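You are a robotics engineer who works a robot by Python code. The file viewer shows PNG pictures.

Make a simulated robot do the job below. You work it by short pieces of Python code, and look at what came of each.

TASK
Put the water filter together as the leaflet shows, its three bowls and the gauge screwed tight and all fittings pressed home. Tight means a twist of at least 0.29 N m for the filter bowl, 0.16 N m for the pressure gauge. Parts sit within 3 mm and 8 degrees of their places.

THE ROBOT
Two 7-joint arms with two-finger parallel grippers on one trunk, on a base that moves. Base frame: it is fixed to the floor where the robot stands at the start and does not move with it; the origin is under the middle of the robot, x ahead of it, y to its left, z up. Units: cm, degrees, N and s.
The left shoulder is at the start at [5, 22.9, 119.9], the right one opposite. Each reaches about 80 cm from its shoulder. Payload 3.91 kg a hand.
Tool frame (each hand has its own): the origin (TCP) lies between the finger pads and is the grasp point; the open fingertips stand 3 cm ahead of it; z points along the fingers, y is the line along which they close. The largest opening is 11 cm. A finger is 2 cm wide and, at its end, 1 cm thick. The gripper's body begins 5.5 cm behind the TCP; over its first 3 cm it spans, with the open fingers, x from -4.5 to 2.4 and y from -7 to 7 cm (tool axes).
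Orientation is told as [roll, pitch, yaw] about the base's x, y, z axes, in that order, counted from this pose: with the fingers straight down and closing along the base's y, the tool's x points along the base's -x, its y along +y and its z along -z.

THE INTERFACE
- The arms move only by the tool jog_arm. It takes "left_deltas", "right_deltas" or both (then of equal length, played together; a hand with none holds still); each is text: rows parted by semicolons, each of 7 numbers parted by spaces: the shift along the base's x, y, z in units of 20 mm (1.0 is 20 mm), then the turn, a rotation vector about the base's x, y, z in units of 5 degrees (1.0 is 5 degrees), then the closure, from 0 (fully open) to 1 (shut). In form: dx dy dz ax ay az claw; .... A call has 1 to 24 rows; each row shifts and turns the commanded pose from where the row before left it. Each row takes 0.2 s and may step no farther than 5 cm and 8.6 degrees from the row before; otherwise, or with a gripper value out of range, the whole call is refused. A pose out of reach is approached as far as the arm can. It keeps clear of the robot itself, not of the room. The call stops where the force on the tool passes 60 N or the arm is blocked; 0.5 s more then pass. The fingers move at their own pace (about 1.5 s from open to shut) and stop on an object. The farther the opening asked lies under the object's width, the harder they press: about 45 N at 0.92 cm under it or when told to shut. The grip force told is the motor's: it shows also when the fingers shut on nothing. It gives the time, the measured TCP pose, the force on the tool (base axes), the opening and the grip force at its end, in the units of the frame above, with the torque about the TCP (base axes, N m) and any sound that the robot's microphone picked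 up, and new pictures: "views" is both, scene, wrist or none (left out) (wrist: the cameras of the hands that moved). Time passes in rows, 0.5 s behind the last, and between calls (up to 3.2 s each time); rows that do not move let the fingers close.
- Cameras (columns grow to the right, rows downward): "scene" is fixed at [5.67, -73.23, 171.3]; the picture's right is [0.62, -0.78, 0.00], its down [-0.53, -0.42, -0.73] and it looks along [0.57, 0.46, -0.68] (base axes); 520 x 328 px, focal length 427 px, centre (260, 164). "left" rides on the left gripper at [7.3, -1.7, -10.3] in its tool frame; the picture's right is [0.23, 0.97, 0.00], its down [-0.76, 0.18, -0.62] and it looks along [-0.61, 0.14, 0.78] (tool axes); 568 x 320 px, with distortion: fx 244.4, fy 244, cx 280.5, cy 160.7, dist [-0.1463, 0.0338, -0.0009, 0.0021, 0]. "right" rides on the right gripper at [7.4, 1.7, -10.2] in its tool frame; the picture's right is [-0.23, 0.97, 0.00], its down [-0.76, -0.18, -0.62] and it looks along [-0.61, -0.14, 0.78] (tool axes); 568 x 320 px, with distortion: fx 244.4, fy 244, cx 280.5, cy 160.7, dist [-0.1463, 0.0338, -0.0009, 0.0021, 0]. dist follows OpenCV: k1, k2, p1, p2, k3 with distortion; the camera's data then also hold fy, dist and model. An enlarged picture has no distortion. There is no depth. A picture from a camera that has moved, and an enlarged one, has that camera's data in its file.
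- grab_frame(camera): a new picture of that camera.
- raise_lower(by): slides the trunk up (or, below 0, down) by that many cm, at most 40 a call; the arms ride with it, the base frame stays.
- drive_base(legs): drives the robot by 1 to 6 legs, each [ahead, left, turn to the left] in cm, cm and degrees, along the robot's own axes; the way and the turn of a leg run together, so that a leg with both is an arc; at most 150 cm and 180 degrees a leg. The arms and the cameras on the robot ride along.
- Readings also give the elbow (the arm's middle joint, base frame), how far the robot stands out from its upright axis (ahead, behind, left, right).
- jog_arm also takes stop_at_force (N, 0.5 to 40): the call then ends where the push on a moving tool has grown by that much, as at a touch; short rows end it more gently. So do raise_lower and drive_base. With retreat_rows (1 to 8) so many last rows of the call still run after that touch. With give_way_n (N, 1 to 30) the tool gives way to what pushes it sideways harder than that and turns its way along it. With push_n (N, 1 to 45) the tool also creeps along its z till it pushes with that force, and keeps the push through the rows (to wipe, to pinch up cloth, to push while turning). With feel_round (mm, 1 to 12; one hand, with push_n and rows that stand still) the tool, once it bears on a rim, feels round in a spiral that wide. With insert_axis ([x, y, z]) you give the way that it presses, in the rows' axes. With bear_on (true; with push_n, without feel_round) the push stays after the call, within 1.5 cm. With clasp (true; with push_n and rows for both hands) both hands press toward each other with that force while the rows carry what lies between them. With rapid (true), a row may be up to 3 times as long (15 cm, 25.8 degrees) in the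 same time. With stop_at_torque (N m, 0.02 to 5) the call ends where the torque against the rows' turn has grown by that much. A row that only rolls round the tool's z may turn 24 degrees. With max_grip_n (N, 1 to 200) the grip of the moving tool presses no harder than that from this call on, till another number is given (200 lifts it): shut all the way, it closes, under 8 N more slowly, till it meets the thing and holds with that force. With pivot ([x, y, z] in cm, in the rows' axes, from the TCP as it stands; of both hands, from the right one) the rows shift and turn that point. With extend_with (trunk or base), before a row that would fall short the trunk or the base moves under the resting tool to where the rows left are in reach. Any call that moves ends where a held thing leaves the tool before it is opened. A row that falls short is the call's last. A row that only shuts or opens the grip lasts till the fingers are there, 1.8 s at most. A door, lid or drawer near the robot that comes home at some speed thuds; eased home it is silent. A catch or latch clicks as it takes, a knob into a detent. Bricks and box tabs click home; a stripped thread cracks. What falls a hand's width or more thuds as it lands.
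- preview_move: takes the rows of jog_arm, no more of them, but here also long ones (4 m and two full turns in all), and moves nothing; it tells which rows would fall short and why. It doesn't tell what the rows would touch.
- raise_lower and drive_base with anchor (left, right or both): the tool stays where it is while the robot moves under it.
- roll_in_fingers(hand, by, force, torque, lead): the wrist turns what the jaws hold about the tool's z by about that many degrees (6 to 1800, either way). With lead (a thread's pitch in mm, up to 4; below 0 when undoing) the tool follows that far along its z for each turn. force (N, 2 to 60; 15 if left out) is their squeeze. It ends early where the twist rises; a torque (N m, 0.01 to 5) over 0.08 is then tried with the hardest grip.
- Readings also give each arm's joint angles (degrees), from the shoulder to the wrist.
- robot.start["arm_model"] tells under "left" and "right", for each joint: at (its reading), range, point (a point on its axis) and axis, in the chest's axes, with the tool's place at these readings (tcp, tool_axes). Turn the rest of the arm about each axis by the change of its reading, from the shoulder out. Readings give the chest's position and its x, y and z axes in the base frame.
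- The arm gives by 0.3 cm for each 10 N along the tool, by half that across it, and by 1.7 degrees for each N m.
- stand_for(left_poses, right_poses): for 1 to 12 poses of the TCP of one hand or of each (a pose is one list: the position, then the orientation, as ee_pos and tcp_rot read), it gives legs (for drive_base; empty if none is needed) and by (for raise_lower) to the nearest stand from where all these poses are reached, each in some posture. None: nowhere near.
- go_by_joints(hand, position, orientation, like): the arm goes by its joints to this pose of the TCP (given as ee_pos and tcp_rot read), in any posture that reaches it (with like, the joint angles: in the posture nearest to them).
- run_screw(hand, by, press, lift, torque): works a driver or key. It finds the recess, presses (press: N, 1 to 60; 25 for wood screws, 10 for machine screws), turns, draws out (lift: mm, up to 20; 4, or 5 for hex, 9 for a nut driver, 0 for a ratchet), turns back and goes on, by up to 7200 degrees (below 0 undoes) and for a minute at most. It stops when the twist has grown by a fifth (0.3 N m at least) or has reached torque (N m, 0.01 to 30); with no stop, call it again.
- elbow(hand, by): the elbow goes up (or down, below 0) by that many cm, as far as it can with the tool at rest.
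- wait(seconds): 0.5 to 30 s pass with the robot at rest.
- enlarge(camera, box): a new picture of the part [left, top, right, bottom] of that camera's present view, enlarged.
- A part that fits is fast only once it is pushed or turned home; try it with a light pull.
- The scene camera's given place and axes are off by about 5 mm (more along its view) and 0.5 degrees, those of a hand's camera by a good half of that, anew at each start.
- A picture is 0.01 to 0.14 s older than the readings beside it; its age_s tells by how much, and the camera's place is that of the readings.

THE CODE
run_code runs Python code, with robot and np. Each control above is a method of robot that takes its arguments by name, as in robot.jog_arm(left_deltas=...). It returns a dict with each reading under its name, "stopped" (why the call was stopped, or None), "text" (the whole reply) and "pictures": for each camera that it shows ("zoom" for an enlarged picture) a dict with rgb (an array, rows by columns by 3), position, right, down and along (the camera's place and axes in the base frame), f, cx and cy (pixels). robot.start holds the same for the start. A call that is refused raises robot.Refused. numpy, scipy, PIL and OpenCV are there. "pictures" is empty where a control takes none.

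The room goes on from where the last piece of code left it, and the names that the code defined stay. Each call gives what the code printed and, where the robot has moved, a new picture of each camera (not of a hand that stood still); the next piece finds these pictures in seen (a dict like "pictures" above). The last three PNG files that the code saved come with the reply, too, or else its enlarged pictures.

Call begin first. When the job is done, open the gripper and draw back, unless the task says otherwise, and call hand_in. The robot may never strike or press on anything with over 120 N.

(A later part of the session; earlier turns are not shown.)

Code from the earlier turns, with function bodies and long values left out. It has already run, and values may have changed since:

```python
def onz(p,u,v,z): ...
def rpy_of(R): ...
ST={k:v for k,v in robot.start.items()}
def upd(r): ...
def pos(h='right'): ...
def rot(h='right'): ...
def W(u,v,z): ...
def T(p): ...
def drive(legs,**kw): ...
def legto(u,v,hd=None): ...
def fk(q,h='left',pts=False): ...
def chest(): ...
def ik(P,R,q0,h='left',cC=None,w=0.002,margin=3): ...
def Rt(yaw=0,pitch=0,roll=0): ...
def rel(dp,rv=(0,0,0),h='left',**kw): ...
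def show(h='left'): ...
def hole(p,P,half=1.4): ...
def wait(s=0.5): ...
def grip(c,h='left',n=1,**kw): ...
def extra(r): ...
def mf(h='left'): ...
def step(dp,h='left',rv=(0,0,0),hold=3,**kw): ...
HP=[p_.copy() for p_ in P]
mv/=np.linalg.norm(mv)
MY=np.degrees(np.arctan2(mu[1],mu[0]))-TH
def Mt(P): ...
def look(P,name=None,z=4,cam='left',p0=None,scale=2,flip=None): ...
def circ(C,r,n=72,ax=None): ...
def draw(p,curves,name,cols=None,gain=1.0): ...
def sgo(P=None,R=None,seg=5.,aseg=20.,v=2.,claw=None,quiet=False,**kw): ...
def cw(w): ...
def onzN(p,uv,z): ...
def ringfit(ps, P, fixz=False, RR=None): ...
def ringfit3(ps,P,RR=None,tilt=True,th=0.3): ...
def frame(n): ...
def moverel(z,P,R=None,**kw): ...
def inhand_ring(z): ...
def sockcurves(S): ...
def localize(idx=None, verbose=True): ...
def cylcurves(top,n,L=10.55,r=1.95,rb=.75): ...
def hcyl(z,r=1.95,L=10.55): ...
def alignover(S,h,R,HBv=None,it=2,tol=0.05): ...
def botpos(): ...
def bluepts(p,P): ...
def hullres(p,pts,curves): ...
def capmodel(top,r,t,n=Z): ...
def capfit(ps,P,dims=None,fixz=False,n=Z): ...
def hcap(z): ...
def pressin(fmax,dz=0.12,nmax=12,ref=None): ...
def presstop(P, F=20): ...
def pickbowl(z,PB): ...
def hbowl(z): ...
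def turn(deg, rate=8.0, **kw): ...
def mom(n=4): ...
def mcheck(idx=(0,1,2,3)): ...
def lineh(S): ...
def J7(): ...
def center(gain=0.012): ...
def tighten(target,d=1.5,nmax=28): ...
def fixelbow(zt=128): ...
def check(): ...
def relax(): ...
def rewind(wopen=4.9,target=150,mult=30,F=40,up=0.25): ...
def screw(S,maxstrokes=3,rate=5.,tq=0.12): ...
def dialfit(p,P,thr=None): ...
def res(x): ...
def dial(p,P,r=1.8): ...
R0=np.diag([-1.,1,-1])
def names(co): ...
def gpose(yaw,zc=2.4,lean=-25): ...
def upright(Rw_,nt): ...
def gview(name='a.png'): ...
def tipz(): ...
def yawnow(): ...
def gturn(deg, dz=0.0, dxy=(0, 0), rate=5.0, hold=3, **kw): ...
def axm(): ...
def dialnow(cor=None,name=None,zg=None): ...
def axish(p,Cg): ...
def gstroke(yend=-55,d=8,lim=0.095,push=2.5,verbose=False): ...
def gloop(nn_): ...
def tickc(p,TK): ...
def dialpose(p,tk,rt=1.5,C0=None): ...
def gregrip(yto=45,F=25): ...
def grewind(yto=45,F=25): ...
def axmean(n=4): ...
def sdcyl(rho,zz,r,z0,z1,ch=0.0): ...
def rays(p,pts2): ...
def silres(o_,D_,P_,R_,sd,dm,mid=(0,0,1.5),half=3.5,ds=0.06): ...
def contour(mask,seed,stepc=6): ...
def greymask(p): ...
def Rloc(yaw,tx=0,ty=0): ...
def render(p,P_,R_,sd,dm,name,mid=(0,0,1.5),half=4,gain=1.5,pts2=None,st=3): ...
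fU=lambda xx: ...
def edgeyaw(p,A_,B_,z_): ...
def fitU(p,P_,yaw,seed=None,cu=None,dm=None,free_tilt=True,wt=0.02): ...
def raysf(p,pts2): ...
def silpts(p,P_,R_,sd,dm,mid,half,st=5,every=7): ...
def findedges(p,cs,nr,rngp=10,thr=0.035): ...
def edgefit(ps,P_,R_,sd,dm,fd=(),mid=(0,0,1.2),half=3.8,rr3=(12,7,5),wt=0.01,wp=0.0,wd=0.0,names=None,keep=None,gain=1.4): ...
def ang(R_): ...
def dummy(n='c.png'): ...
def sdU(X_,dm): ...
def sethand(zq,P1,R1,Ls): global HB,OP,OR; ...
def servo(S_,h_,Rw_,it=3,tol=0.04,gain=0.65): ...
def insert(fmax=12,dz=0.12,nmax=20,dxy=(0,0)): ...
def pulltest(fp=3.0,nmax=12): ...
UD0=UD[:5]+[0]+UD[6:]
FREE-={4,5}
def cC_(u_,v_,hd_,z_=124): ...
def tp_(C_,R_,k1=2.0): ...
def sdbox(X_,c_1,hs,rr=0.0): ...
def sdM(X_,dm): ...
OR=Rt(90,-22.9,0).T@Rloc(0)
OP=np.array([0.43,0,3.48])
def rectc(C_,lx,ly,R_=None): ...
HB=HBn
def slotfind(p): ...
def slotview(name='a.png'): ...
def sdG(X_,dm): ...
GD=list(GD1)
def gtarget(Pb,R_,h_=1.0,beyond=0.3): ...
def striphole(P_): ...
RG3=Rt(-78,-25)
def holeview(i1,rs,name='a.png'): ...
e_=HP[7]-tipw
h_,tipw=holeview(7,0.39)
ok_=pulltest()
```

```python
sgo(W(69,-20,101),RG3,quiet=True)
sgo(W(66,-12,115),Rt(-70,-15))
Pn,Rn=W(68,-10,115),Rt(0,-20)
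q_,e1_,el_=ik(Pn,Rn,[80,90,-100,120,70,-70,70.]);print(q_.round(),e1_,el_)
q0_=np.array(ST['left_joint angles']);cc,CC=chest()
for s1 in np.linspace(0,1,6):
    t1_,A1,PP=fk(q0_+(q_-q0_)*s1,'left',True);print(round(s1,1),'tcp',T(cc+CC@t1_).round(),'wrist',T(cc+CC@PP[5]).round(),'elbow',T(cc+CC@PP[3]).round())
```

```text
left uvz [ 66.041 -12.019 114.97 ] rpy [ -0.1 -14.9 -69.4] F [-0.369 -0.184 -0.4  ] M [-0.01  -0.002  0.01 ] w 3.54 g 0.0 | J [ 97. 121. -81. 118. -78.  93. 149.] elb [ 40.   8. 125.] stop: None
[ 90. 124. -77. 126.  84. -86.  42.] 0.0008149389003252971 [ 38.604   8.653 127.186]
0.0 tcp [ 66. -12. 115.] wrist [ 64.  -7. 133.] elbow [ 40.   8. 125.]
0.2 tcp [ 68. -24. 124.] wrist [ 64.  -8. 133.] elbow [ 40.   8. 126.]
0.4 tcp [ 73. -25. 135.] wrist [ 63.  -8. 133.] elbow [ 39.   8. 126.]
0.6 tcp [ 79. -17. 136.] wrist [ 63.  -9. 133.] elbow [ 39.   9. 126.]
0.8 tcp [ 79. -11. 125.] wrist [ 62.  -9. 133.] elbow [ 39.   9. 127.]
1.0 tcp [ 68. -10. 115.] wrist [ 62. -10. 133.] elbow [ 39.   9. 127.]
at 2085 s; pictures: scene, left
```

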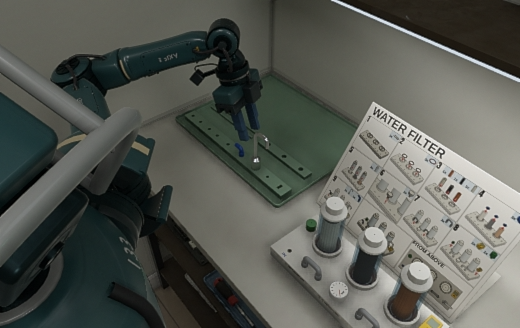

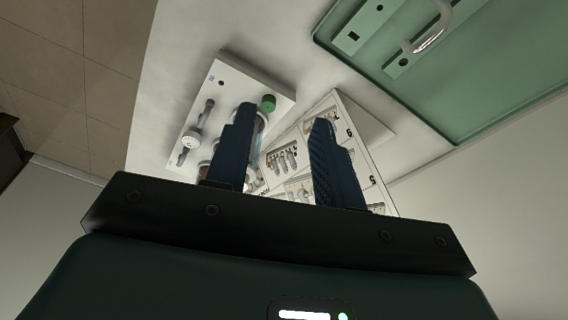

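```python
sgo(W(63,-10,114.5),Rt(-70,-15))
Pn,Rn=W(65,-8,114.5),Rt(0,-20)
q_,e1_,el_=ik(Pn,Rn,q_);print(q_.round(),e1_,el_)
try:
    r_s=upd(robot.go_by_joints(hand='left',position=[float(x_) for x_ in Pn],orientation=[float(x_) for x_ in rpy_of(Rn)],like=[float(x_) for x_ in q_]));extra(r_s);show()
except robot.Refused as ex: print('refused',ex)
```

```text
left uvz [ 62.821 -10.085 114.21 ] rpy [ -0.  -15.  -70.4] F [ 0.162 -0.272  0.6  ] M [ 0.033  0.038 -0.03 ] w 3.54 g 0.0 | J [100. 128. -82. 122. -78.  94. 145.] elb [ 36.   9. 124.] stop: None
[ 91. 132. -79. 131.  85. -84.  39.] 0.00019292713605379742 [ 34.352   9.159 127.191]
left uvz [ 64.939  -7.982 114.36 ] rpy [  0. -20.   0.] F [ 0.703 -0.869  0.3  ] M [-0.002  0.01   0.05 ] w 3.54 g 0.0 | J [ 84. 132. -75. 130.  88. -81.  39.] elb [ 34.   9. 129.] stop: None
at 2090 s; pictures: scene, left
```

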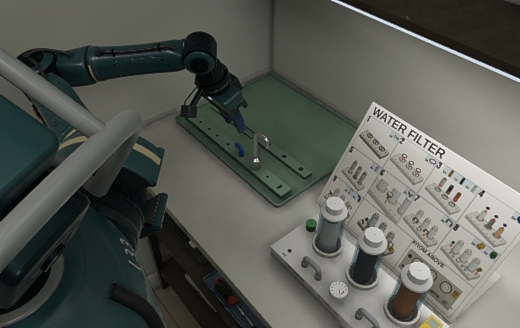

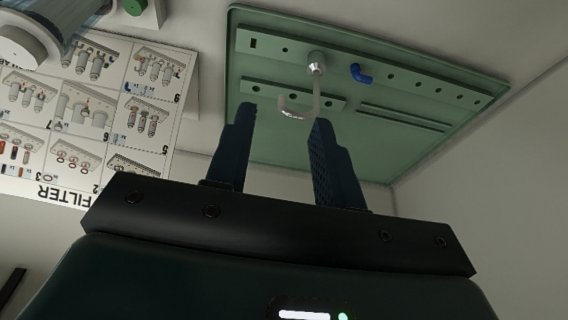

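```python
FB=W(76.45,-2.25,87.87)
sgo(W(66,-4,107),Rt(0,-28),claw=cw(4.2));wait()
zf1=look(FB+W(0,-2,7),'a.png',z=2.2);zf2=look(FB+W(0,-2,7),'b.png',z=5,cam='scene')
def sdF(X_,dm):
    rb,hb,hc,rt,H_,ra,zs,Ls,rs=dm[:9];x_,y_,z_=X_[...,0],X_[...,1],X_[...,2];rho=np.hypot(x_,y_)
    d=sdcyl(rho,z_,rb,0,hc,0.05);k1=np.array([hc-hb,rb-0.75]);k1=k1/np.linalg.norm(k1)
    d=np.maximum(d,(rho-rb)*k1[0]+(z_-hb)*k1[1])
    zc=H_-ra;yy=y_+ra
    d2=np.where(z_>zc,np.hypot(yy,z_-zc)-ra,abs(yy)-ra);dt=np.hypot(d2,x_)-rt
    dt=np.maximum(dt,np.where(yy>0,1.0-z_,zs-z_));d=np.minimum(d,dt)
    if Ls>0: d=np.minimum(d,sdcyl(rho,z_,rs,-Ls,0.1,0.09))
    return d
FD=[1.42,3.0,3.8,0.55,13.3,2.35,10.6,0,0.47]
render(zf1,FB,Rloc(0.5),sdF,FD,'a.png',mid=(0,-1.5,7),half=8);render(zf2,FB,Rloc(0.5),sdF,FD,'b.png',mid=(0,-1.5,7),half=8);dummy()
```

```text
left uvz [ 66.245  -4.049 107.12 ] rpy [  0.  -27.9   0.1] F [0.174 0.141 0.1  ] M [-0.028  0.035 -0.04 ] w 4.27 g 0.0 | J [ 88. 139. -95. 129.  72. -60.  35.] elb [ 30.   9. 127.] stop: None
at 2092 s; pictures: scene, left, a.png, b.png
```

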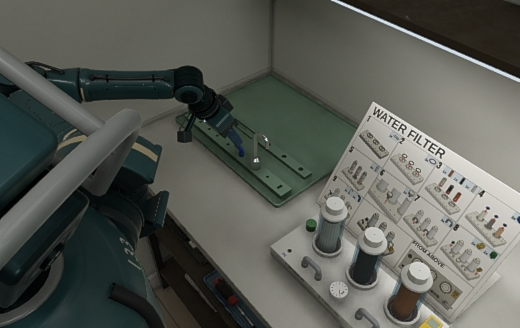

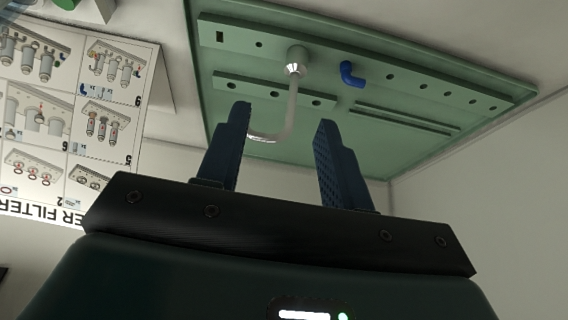

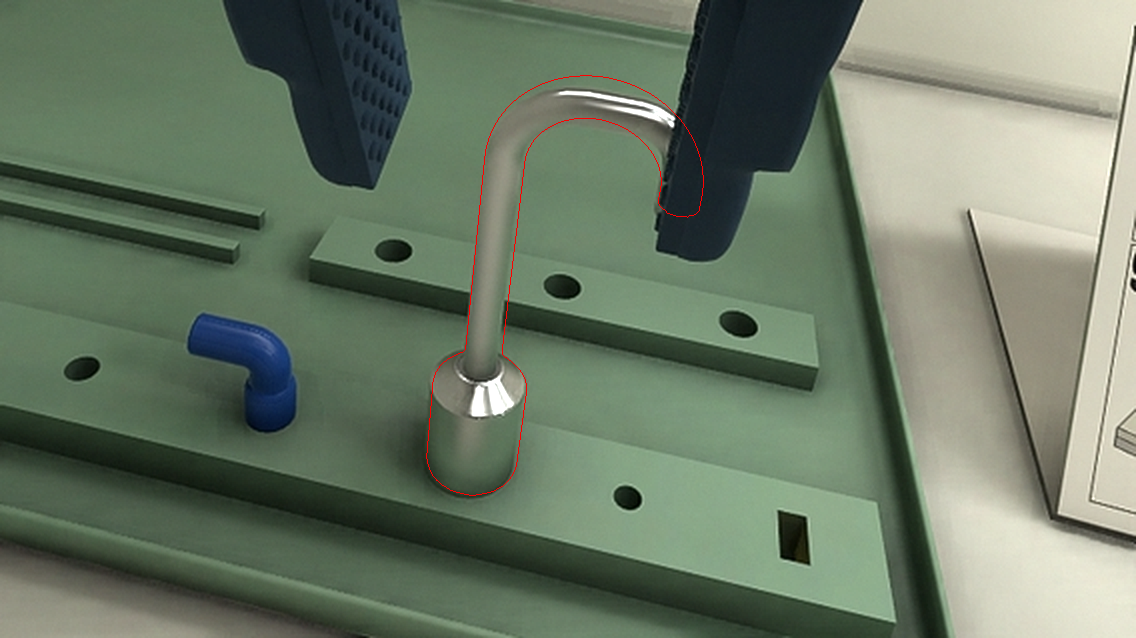

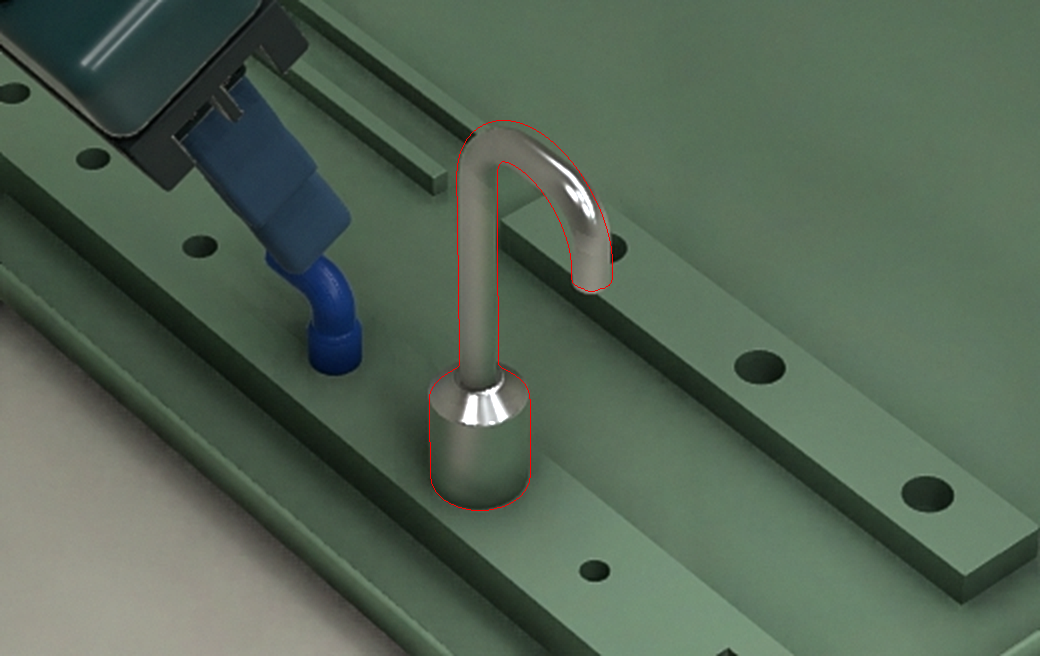

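```python
def sdF(X_,dm):
    rb,hb,hc,rt,H_,ra,zs,Ls,rs,rbd=dm[:10];x_,y_,z_=X_[...,0],X_[...,1],X_[...,2];rho=np.hypot(x_,y_)
    d=sdcyl(rho,z_,rb,0,hc,0.05);k1=np.array([hc-hb,rb-0.75]);k1=k1/np.linalg.norm(k1)
    d=np.maximum(d,(rho-rb)*k1[0]+(z_-hb)*k1[1])
    yy=y_+ra;qx,qy=abs(yy)-(ra-rbd),z_-(H_-rbd)
    d2=np.hypot(np.maximum(qx,0),np.maximum(qy,0))+np.minimum(np.maximum(qx,qy),0)-rbd;dt=np.hypot(d2,x_)-rt
    dt=np.maximum(dt,np.where(yy>0,1.0-z_,zs-z_));d=np.minimum(d,dt)
    if Ls>0: d=np.minimum(d,sdcyl(rho,z_,rs,-Ls,0.1,0.09))
    return d
FD=[1.42,3.0,3.8,0.52,13.0,2.35,10.55,0,0.47,1.5]
kp=lambda k1,e1:(e1[:,0]<655) if k1==0 else np.ones(len(e1),bool)
P1,R1,FD1=edgefit([zf1,zf2],FB,Rloc(0.5),sdF,FD,fd=(0,1,3,4,5,6,9),mid=(0,-1.5,7),half=8,rr3=(9,5),wt=0.02,wd=0.05,keep=kp,names=['a.png','b.png']);print(T(P1),ang(R1))
FD=list(FD1);FB=P1.copy();FYAW=ang(R1)[2]
RF=Rt(0,-45)
sgo(W(67,-2.3,99),Rt(0,-40),quiet=True)
sgo(gtarget(FB,RF,1.3,0.55)-RF[:,2]*4.5,RF);wait()
za=look(FB+[0,0,2],'c.png',z=2.6)
```

```text
fit: n [106, 133] med res 0.010 dims [ 1.399  3.153  3.8    0.493 12.892  2.349 10.477  0.     0.47   1.849]
[76.459 -2.152 87.839] [0.333 0.171 0.145]
left uvz [71.788 -2.206 94.17 ] rpy [ -0.1 -44.8  -0.1] F [0.371 1.106 0.6  ] M [-0.037 -0.018  0.   ] w 4.27 g 0.0 | J [ 101.  133. -130.  113.   28.  -30.   58.] elb [ 34.   9. 121.] stop: None
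at 2097 s; pictures: scene, left, a.png, b.png, c.png
```

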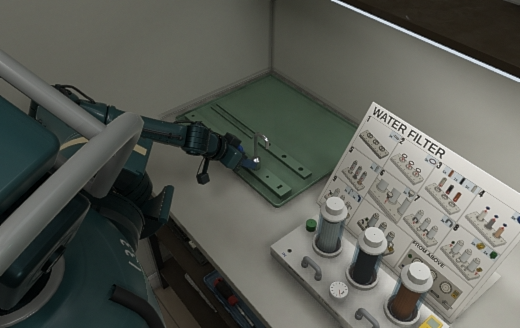

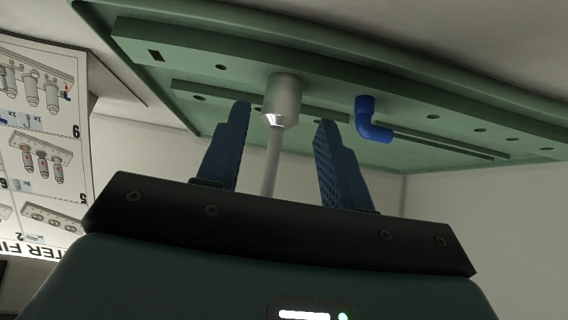

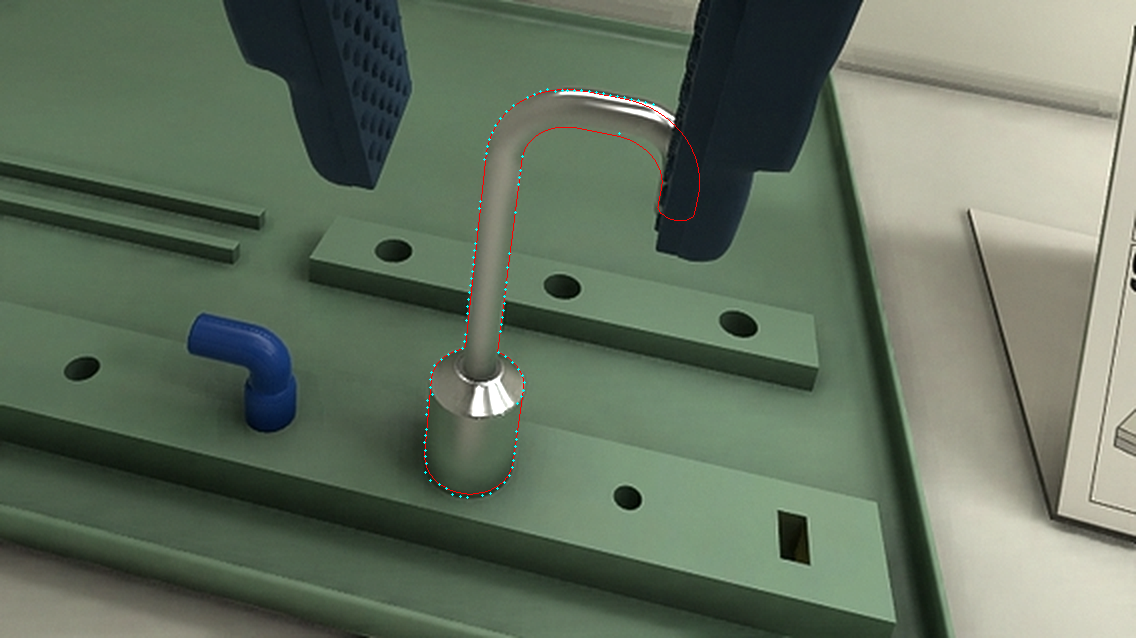

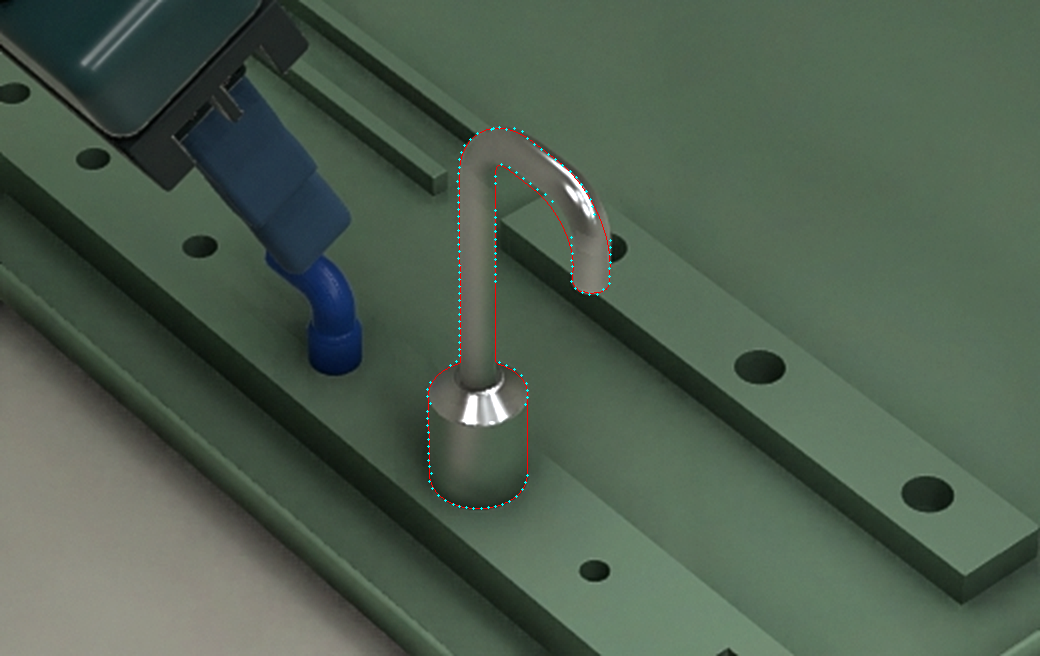

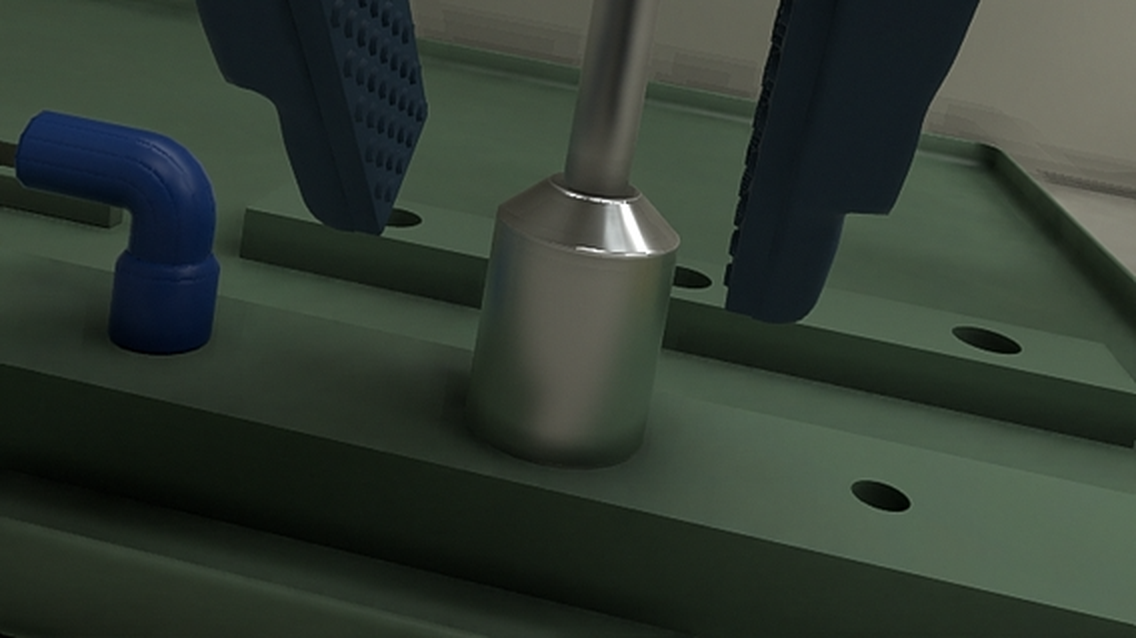

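```python
kw_=dict(mid=(0,0,3),half=4.5,wt=0.08)
P1,R1,FD1=edgefit(za,FB,Rloc(FYAW),sdF,FD,fd=(1,2),wd=0.05,rr3=(14,8,5),names=['a.png'],**kw_);print(T(P1),ang(R1));FD=list(FD1)
PG=gtarget(P1,RF,1.3,0.55);e_=PG-za['tp'];lat_=e_-RF[:,2]*(e_@RF[:,2]);print(T(lat_),e_@RF[:,2])
assert np.linalg.norm(lat_)<0.6
rel(lat_*0.75,n=1,claw=cw(3.9))
rel(RF[:,2]*(e_@RF[:,2]),n=10,stop_at_force=3);wait();show()
za=look(FB+[0,0,2],None,z=2.4)
P1,R1,_=edgefit(za,P1,Rloc(FYAW),sdF,FD,rr3=(14,8,5),names=['b.png'],**kw_)
lo_=za['tR'].T@(gtarget(P1,RF,1.3,0.55)-za['tp']);print('off',lo_,ang(R1))
assert np.linalg.norm(lo_)<0.5
if abs(lo_[1])>0.06: rel(za['tR'][:,1]*lo_[1]*0.7,n=1)
grip(1.0,n=2,max_grip_n=30);step([0,0,0]);show();print(mf());dummy()
```

```text
fit: n [129] med res 0.005 dims [ 1.399  3.226  3.794  0.493 12.892  2.349 10.477  0.     0.47   1.849]
[76.436 -2.287 87.854] [0.393 0.119 0.145]
[ 0.105 -0.053  0.105] 4.199326849659979
left uvz [74.74  -2.079 91.46 ] rpy [ -0.1 -44.8  -0.1] F [0.283 0.574 0.   ] M [ 0.022 -0.005  0.01 ] w 3.97 g 0.0 | J [ 108.  127. -137.  105.   26.  -28.   60.] elb [ 37.   8. 119.] stop: None
fit: n [138] med res 0.005 dims [ 1.399  3.226  3.794  0.493 12.892  2.349 10.477  0.     0.47   1.849]
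off [ 0.033 -0.153  0.017] [0.263 0.973 0.142]
left uvz [74.865 -2.134 91.26 ] rpy [ -0.1 -44.8  -0.1] F [-0.512 -0.932 -0.1  ] M [0.01  0.002 0.05 ] w 2.73 g 25.2 | J [ 108.  127. -137.  105.   26.  -28.   60.] elb [ 37.   8. 119.] stop: None
[0.124 0.089 0.21 ]
at 2103 s; pictures: scene, left, a.png, b.png
```

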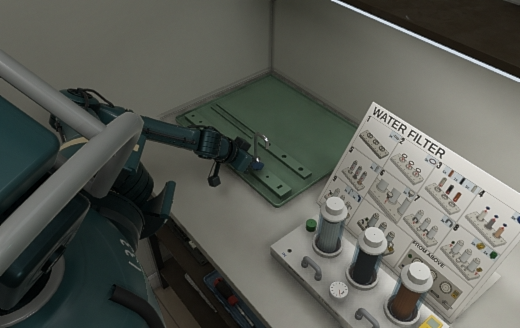

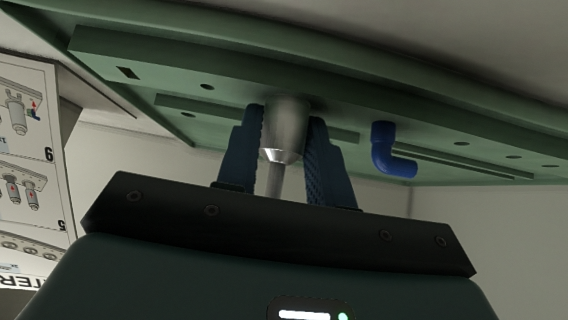

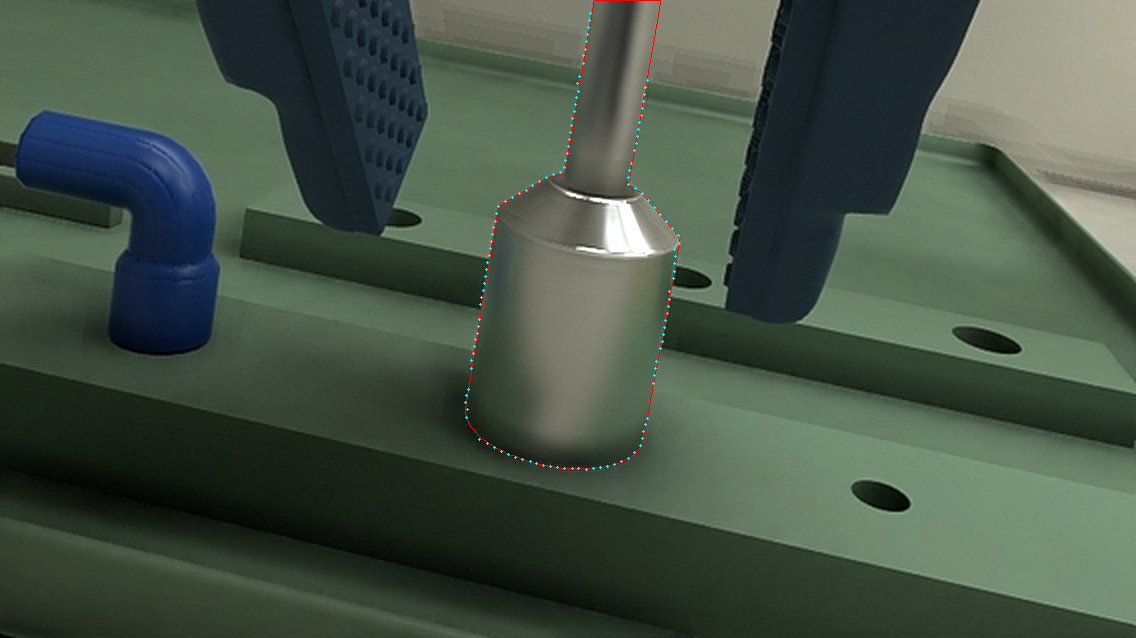

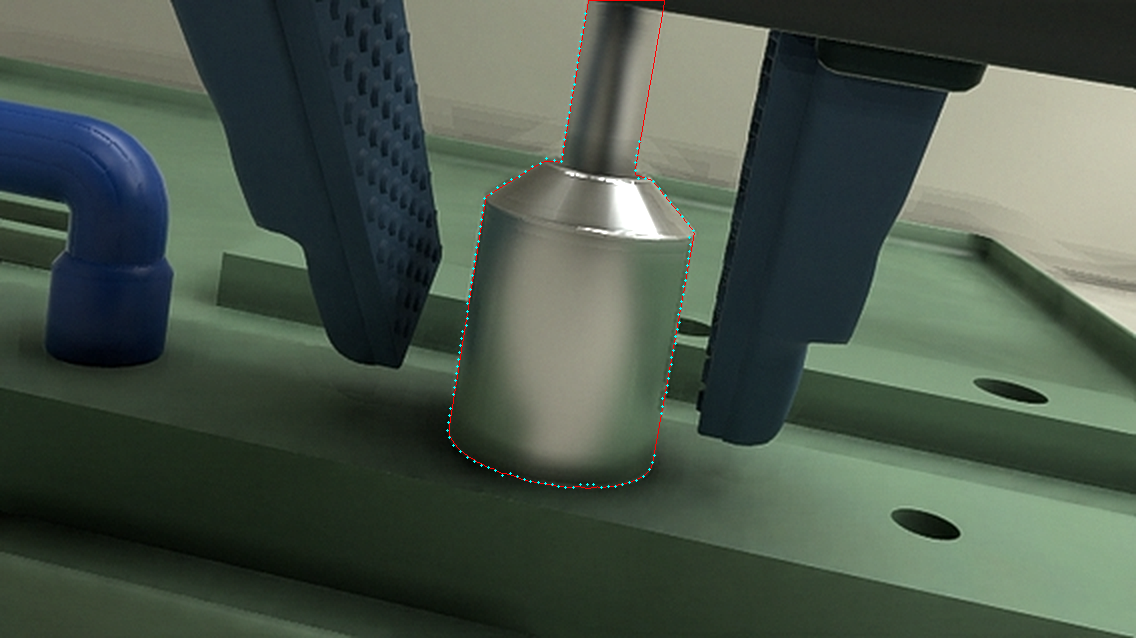

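```python
Pi_=za['tR'].T@(P1-za['tp']);Pi_[1]=0;Ri_=za['tR'].T@Rloc(FYAW)
rel([0,0,1.8],n=7,stop_at_force=10);show()
rel([0,0,2.0],n=4);wait();show()
zq=look(pos('left')+rot('left')@np.array([0.5,0,3.2]),None,z=2.6)
FDh=FD[:7]+[1.22,0.47]+FD[9:]
P1,R1,FD1=edgefit(zq,zq['tp']+zq['tR']@Pi_,zq['tR']@Ri_,sdF,FDh,fd=(7,8),wd=0.03,rr3=(14,8,5),names=['a.png'],mid=(0,0,2.5),half=4.8,wt=0.08)
print(Pi_,zq['tR'].T@(P1-zq['tp']),ang(R1));FDh=list(FD1);sethand(zq,P1,R1,FDh[7])
zf2=look(P1+W(0,-2,7),None,z=5,cam='scene');render(zf2,P1,R1,sdF,FDh,'b.png',mid=(0,-1.5,7),half=8);dummy()
sgo(W(70,-3,99.5),RF)
drive([legto(8.5,-36)]);show()
q_=np.array(ST['left_joint angles'])
for P_ in (W(60,-10,100),W(60,-22,100),W(60,-35,100),W(60,-60,100),HP[6]-RF@HB):
    q_,e1_,el_=ik(P_,RF,q_);print(T(P_),q_.round(),round(e1_,2),el_.round())
```

```text
left uvz [74.839 -2.528 93.15 ] rpy [ -0.1 -44.8  -0.1] F [-0.65   0.164 -1.6  ] M [ 0.012 -0.008  0.01 ] w 2.73 g 24.7 | J [ 104.  127. -132.  108.   28.  -29.   59.] elb [ 37.   8. 121.] stop: None
left uvz [74.852 -2.403 95.02 ] rpy [ -0.1 -44.8  -0.1] F [-0.436 -0.813 -1.7  ] M [-0.002  0.01   0.02 ] w 2.73 g 25.0 | J [ 100.  127. -128.  109.   32.  -30.   58.] elb [ 37.   8. 122.] stop: None
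fit: n [137] med res 0.005 dims [ 1.399  3.226  3.794  0.493 12.892  2.349 10.477  1.256  0.501  1.849]
[1.33  0.    3.552] [1.235 0.024 3.555] [0.012 0.193 0.079]
left uvz [69.847 -2.827 99.64 ] rpy [ -0.5 -45.    0.3] F [-0.024 -0.824 -1.4  ] M [0.02  0.004 0.   ] w 2.73 g 25.1 | J [  92.  137. -118.  123.   35.  -33.   55.] elb [ 31.   9. 125.] stop: None
base [  0.67 -36.71 -52.3 ] uv [  8.537 -35.71 ] hd -39.9 chest [  8.462 -35.972 126.31 ] out [34.4, 29.5, 64.5, 58.4] trunk [-48.4, 1.9]
left uvz [63.635 -2.422 99.71 ] rpy [ -0.4 -45.2   0.3] F [-0.641 -0.346 -1.5  ] M [0.008 0.012 0.01 ] w 2.73 g 25.6 | J [  92.  137. -118.  123.   35.  -33.   55.] elb [ 25.   9. 124.] stop: None
[ 60. -10. 100.] [ 100.  138. -126.  137.   22.  -49.   64.] 0.0 [ 25.   9. 121.]
[ 60. -22. 100.] [ 112.  109. -144.  141.   13.  -73.   93.] 0.7 [ 40.   6. 122.]
[ 60. -35. 100.] [  98.   65. -130.  135.   27.  -87.  124.] 0.0 [ 56. -10. 127.]
[ 60. -60. 100.] [  89.   20. -112.   93.   47.  -89.  122.] 0.0 [ 56. -34. 125.]
[ 62.096 -60.097  94.151] [  83.   19. -115.   84.   43.  -82.  122.] 0.0 [ 55. -34. 122.]
at 2109 s; pictures: scene, right, left, a.png, b.png
```

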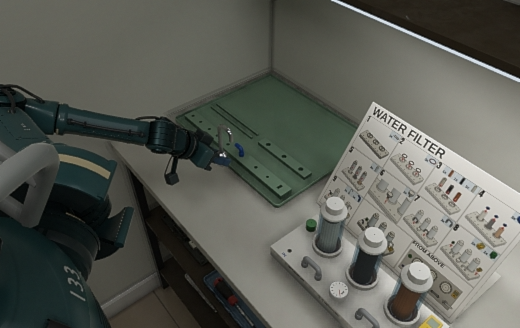

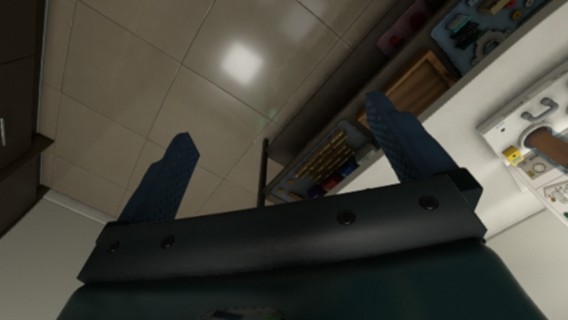

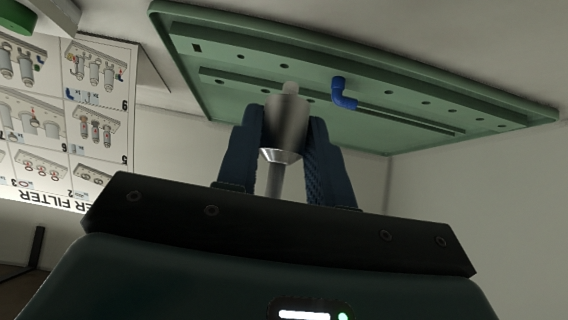

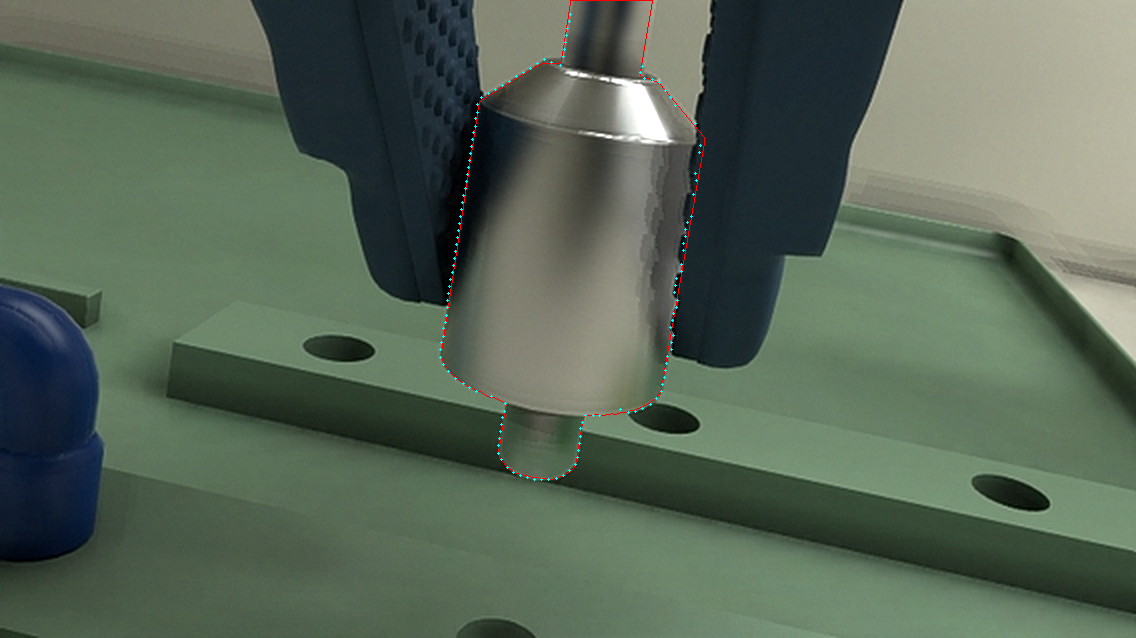

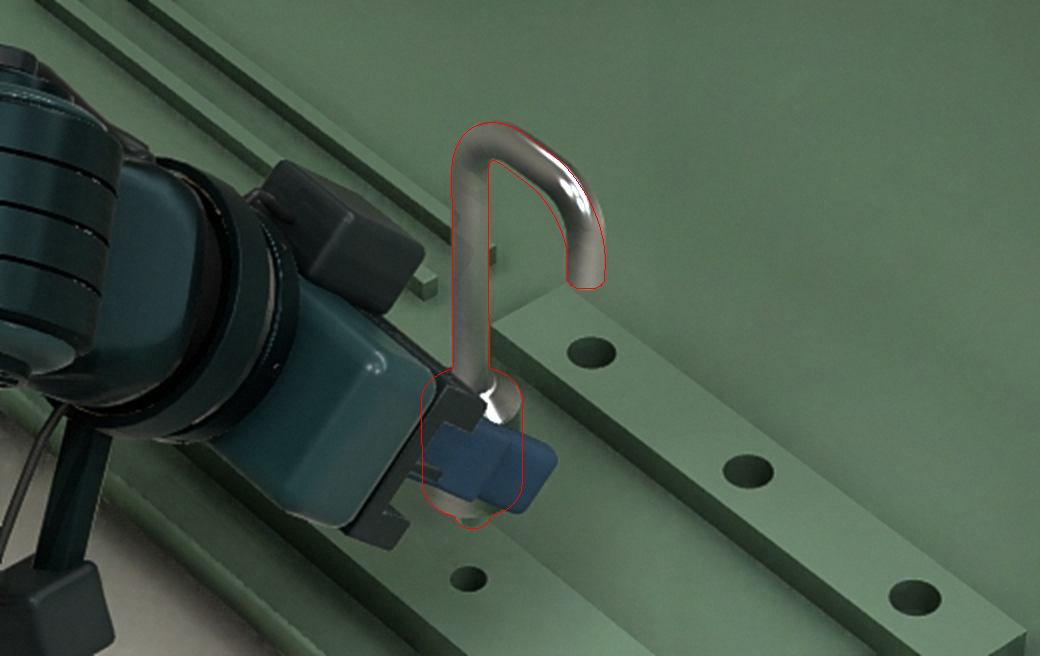

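```python
sgo(W(63.3,-12,99.7),RF,quiet=True)
sgo(W(63.3,-24,99.7),RF)
sgo(W(61,-35,100),RF,quiet=True)
sgo(W(61,-60,100),RF)
RW=Rloc(MY)@OR.T;print(ang(RW@R0))
sgo(HP[6]+[0,0,2.2]-RW@HB,RW);wait()
cor,p0,n_=localize();zq=cor(look(pos('left')+rot('left')@np.array([0.5,0,3.2]),None,z=2.6))
P1,R1,_=edgefit(zq,zq['tp']+zq['tR']@OP,zq['tR']@OR,sdF,FDh,rr3=(8,5),names=['a.png'],mid=(0,0,2.5),half=4.8,wt=0.08);print(OP,zq['tR'].T@(P1-zq['tp']),ang(R1))
zf2=look(P1+W(0,-2,7),None,z=3.5,cam='scene');render(zf2,P1,R1,sdF,FDh,'b.png',mid=(0,-1.5,7),half=8);dummy()
```

```text
left uvz [ 63.313 -23.964  99.68 ] rpy [  0.1 -44.6  -0.1] F [-0.531  0.088 -0.7  ] M [-0.022  0.005 -0.01 ] w 2.73 g 25.6 | J [  99.   96. -132.  136.   16.  -71.  102.] elb [ 46.   3. 125.] stop: None
left uvz [ 61.327 -60.103  99.91 ] rpy [ -0.3 -45.2   0.3] F [ 0.207  0.455 -1.6  ] M [0.02  0.004 0.01 ] w 2.73 g 25.2 | J [  87.   21. -110.   91.   45.  -88.  120.] elb [ 56. -33. 124.] stop: None
[ -0.069 -45.002  -0.595]
left uvz [ 62.021 -60.094  96.57 ] rpy [ -0.2 -45.   -0.6] F [ 0.043 -0.195 -1.1  ] M [-0.011  0.049 -0.02 ] w 2.73 g 25.6 | J [  85.   20. -113.   88.   44.  -84.  120.] elb [ 55. -33. 123.] stop: None
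loc [6] [-0.077  0.132 -0.102] [0.017 0.021 0.023] cost 1.6
fit: n [139] med res 0.009 dims [ 1.399  3.226  3.794  0.493 12.892  2.349 10.477  1.256  0.501  1.849]
[1.235 0.024 3.555] [1.273 0.019 3.469] [ 0.262  0.005 -0.618]
at 2124 s; pictures: scene, left, a.png, b.png
```

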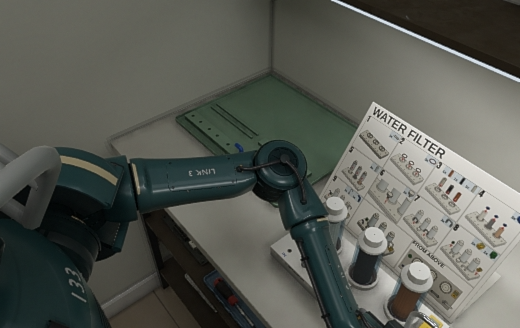

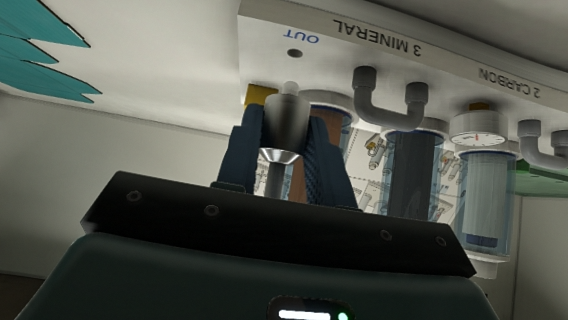

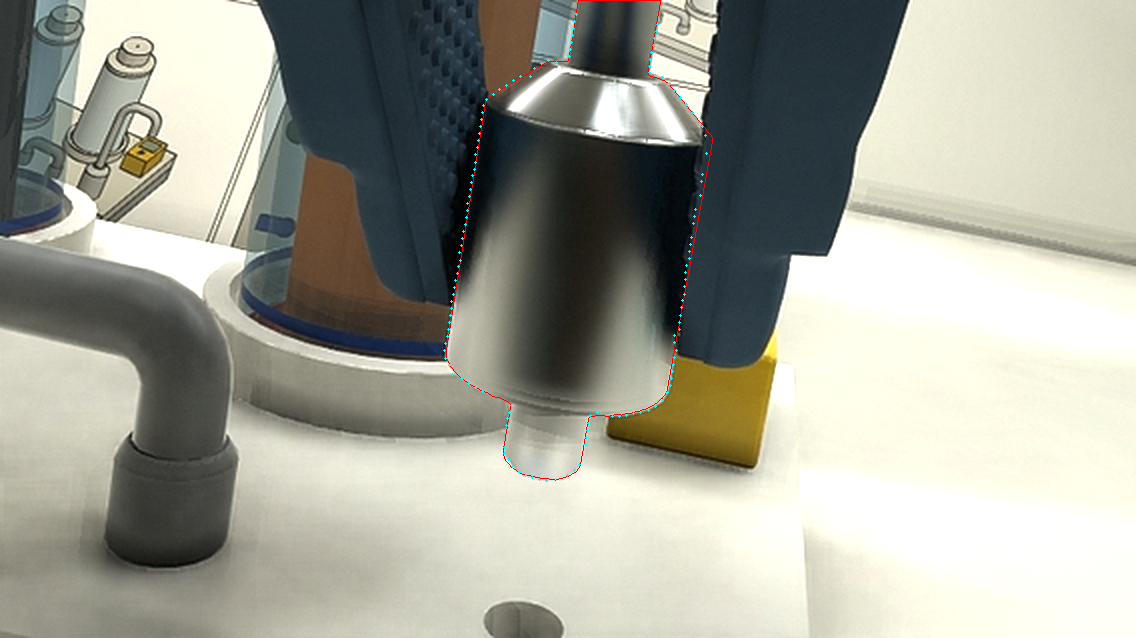

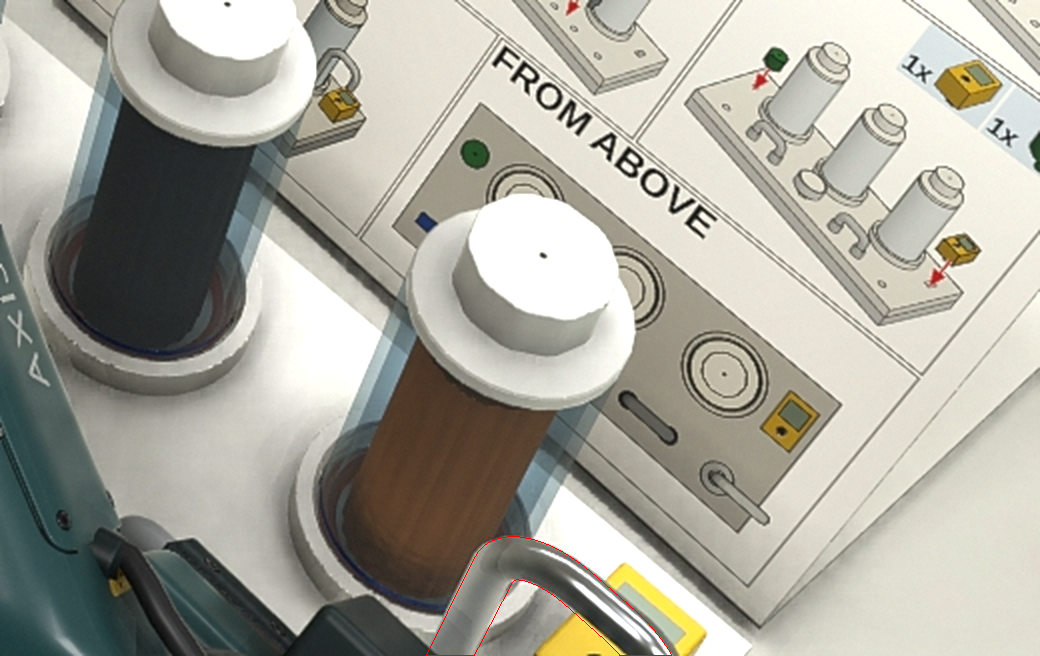

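```python
cor,p0=servo(HP[6]-1.4*mv,0.9,RW,it=1)
rel([0,0,-1.4],n=14,stop_at_force=2)
for i_ in range(6):
    step([0,0,-0.05],hold=4);print(mf())
    if mf()[2]>0.0:break
cor,p0,n_=localize();tipw=p0['tp']+p0['tR']@HB;print('tip by model',Mt(tipw));show()
zt_=cor(look(tipw+[0,0,0.5]+0.6*mv,None,z=6));h_=hole(zt_,HP[6]);print(h_ and (Mt(h_[0]),h_[1:]))
draw(zt_,[circ(tipw,0.41),circ(tipw+[0,0,0.09],0.5),circ(HP[6],0.52)],'a.png',gain=1.0);dummy()
```

```text
n 1 err [ 0.189 -1.482 -1.389] [ 0.105 -0.037  0.235]
  n 0 err [-0.141 -0.07   0.055] [ 0.041 -0.008  0.159]
  >> stopped in row 11 (left hand): the force on the tool changed by as much as was asked; the commanded pose now lies on the row's line, as far along as the tool got
STOPPED: stopped in row 11 (left hand): the force on the tool changed by as much as was asked; the commanded pose now lies on the row's line, as far along as the tool got
[-0.337  0.182  1.6  ]
loc [] [0. 0. 0.] [0. 0. 0.] cost 0.0
tip by model [  0.18  -16.604   0.07 ]
left uvz [ 62.362 -61.647  94.33 ] rpy [  0.  -45.   -0.7] F [-0.744  1.987  3.1  ] M [ 0.063 -0.007  0.03 ] w 2.73 g 25.5 | J [  82.   17. -113.   81.   42.  -82.  119.] elb [ 55. -35. 121.] stop: None
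None
at 2129 s; pictures: scene, left, a.png
```

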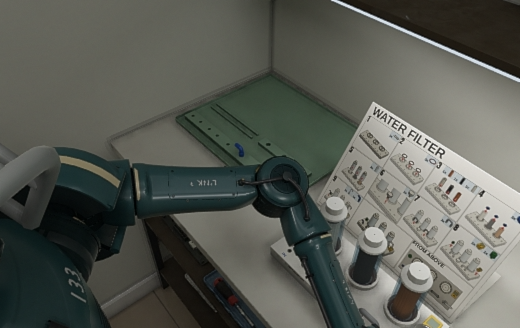

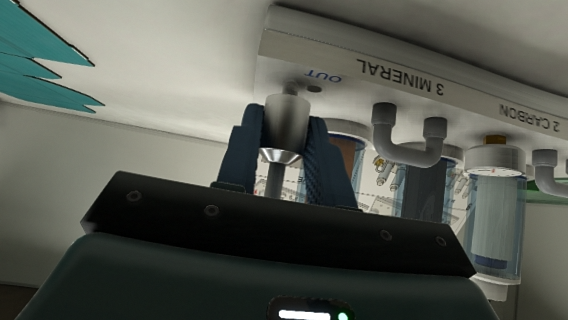

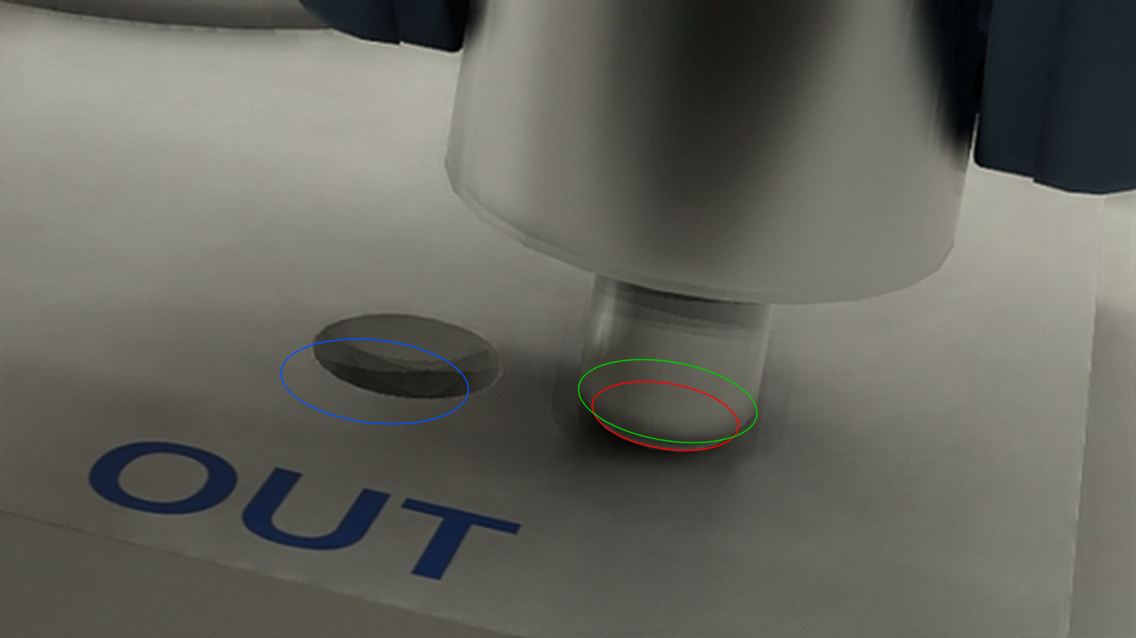

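```python
Hm=onz(zt_,407.5,356,tipw[2]);print('hole by eye',Mt(Hm),'offset',T(Hm-tipw))
SU2=(HP[4]+HP[5])/2
def ufit(S_,name=None):
    zq=look(S_+[0,0,1.6],None,z=2.8)
    P1,R1,_=edgefit(zq,S_+UOFF,Rloc(MY),sdU,UD0,rr3=(16,8,5),wt=0.15,names=[name] if name else None);return P1,zq
UOFF=np.array([0,0,0.])
PUa,zq=ufit(SU2,'a.png');print('U at',Mt(PUa))
DH=Hm-PUa;print('hole from U',T(DH))
rel([0,0,0.5],n=2);e_=Hm-tipw;rel([e_[0],e_[1],0],n=3);wait()
def tapview(name='b.png'):
    PUb,zq=ufit(SU2);Hn=PUb+DH;tipw=zq['tp']+zq['tR']@HB
    zt_=look(Hn+[0,0,0.5],None,z=6);print('tip - hole',T(tipw-Hn),'axis',np.degrees(T(zq['tR']@OR[:,2])[:2]))
    draw(zt_,[circ(tipw,0.41),circ(Hn,0.52),circ(np.r_[tipw[:2],Hn[2]],0.5)],name,gain=1.2);dummy();return Hn,tipw
Hn,tipw=tapview()
```

```text
hole by eye [  0.202 -15.108   0.07 ] offset [0.032 1.496 0.   ]
fit: n [218] med res 0.008 dims [0.583 3.084 0.934 0.788 1.269 0.    0.44  0.098 0.108]
U at [ 0.206 -7.976  0.09 ]
hole from U [-0.051 -7.132 -0.019]
fit: n [226] med res 0.008 dims [0.583 3.084 0.934 0.788 1.269 0.    0.44  0.098 0.108]
tip - hole [0.048 0.071 0.421] axis [-0.017  0.047]
at 2131 s; pictures: scene, left, a.png, b.png
```

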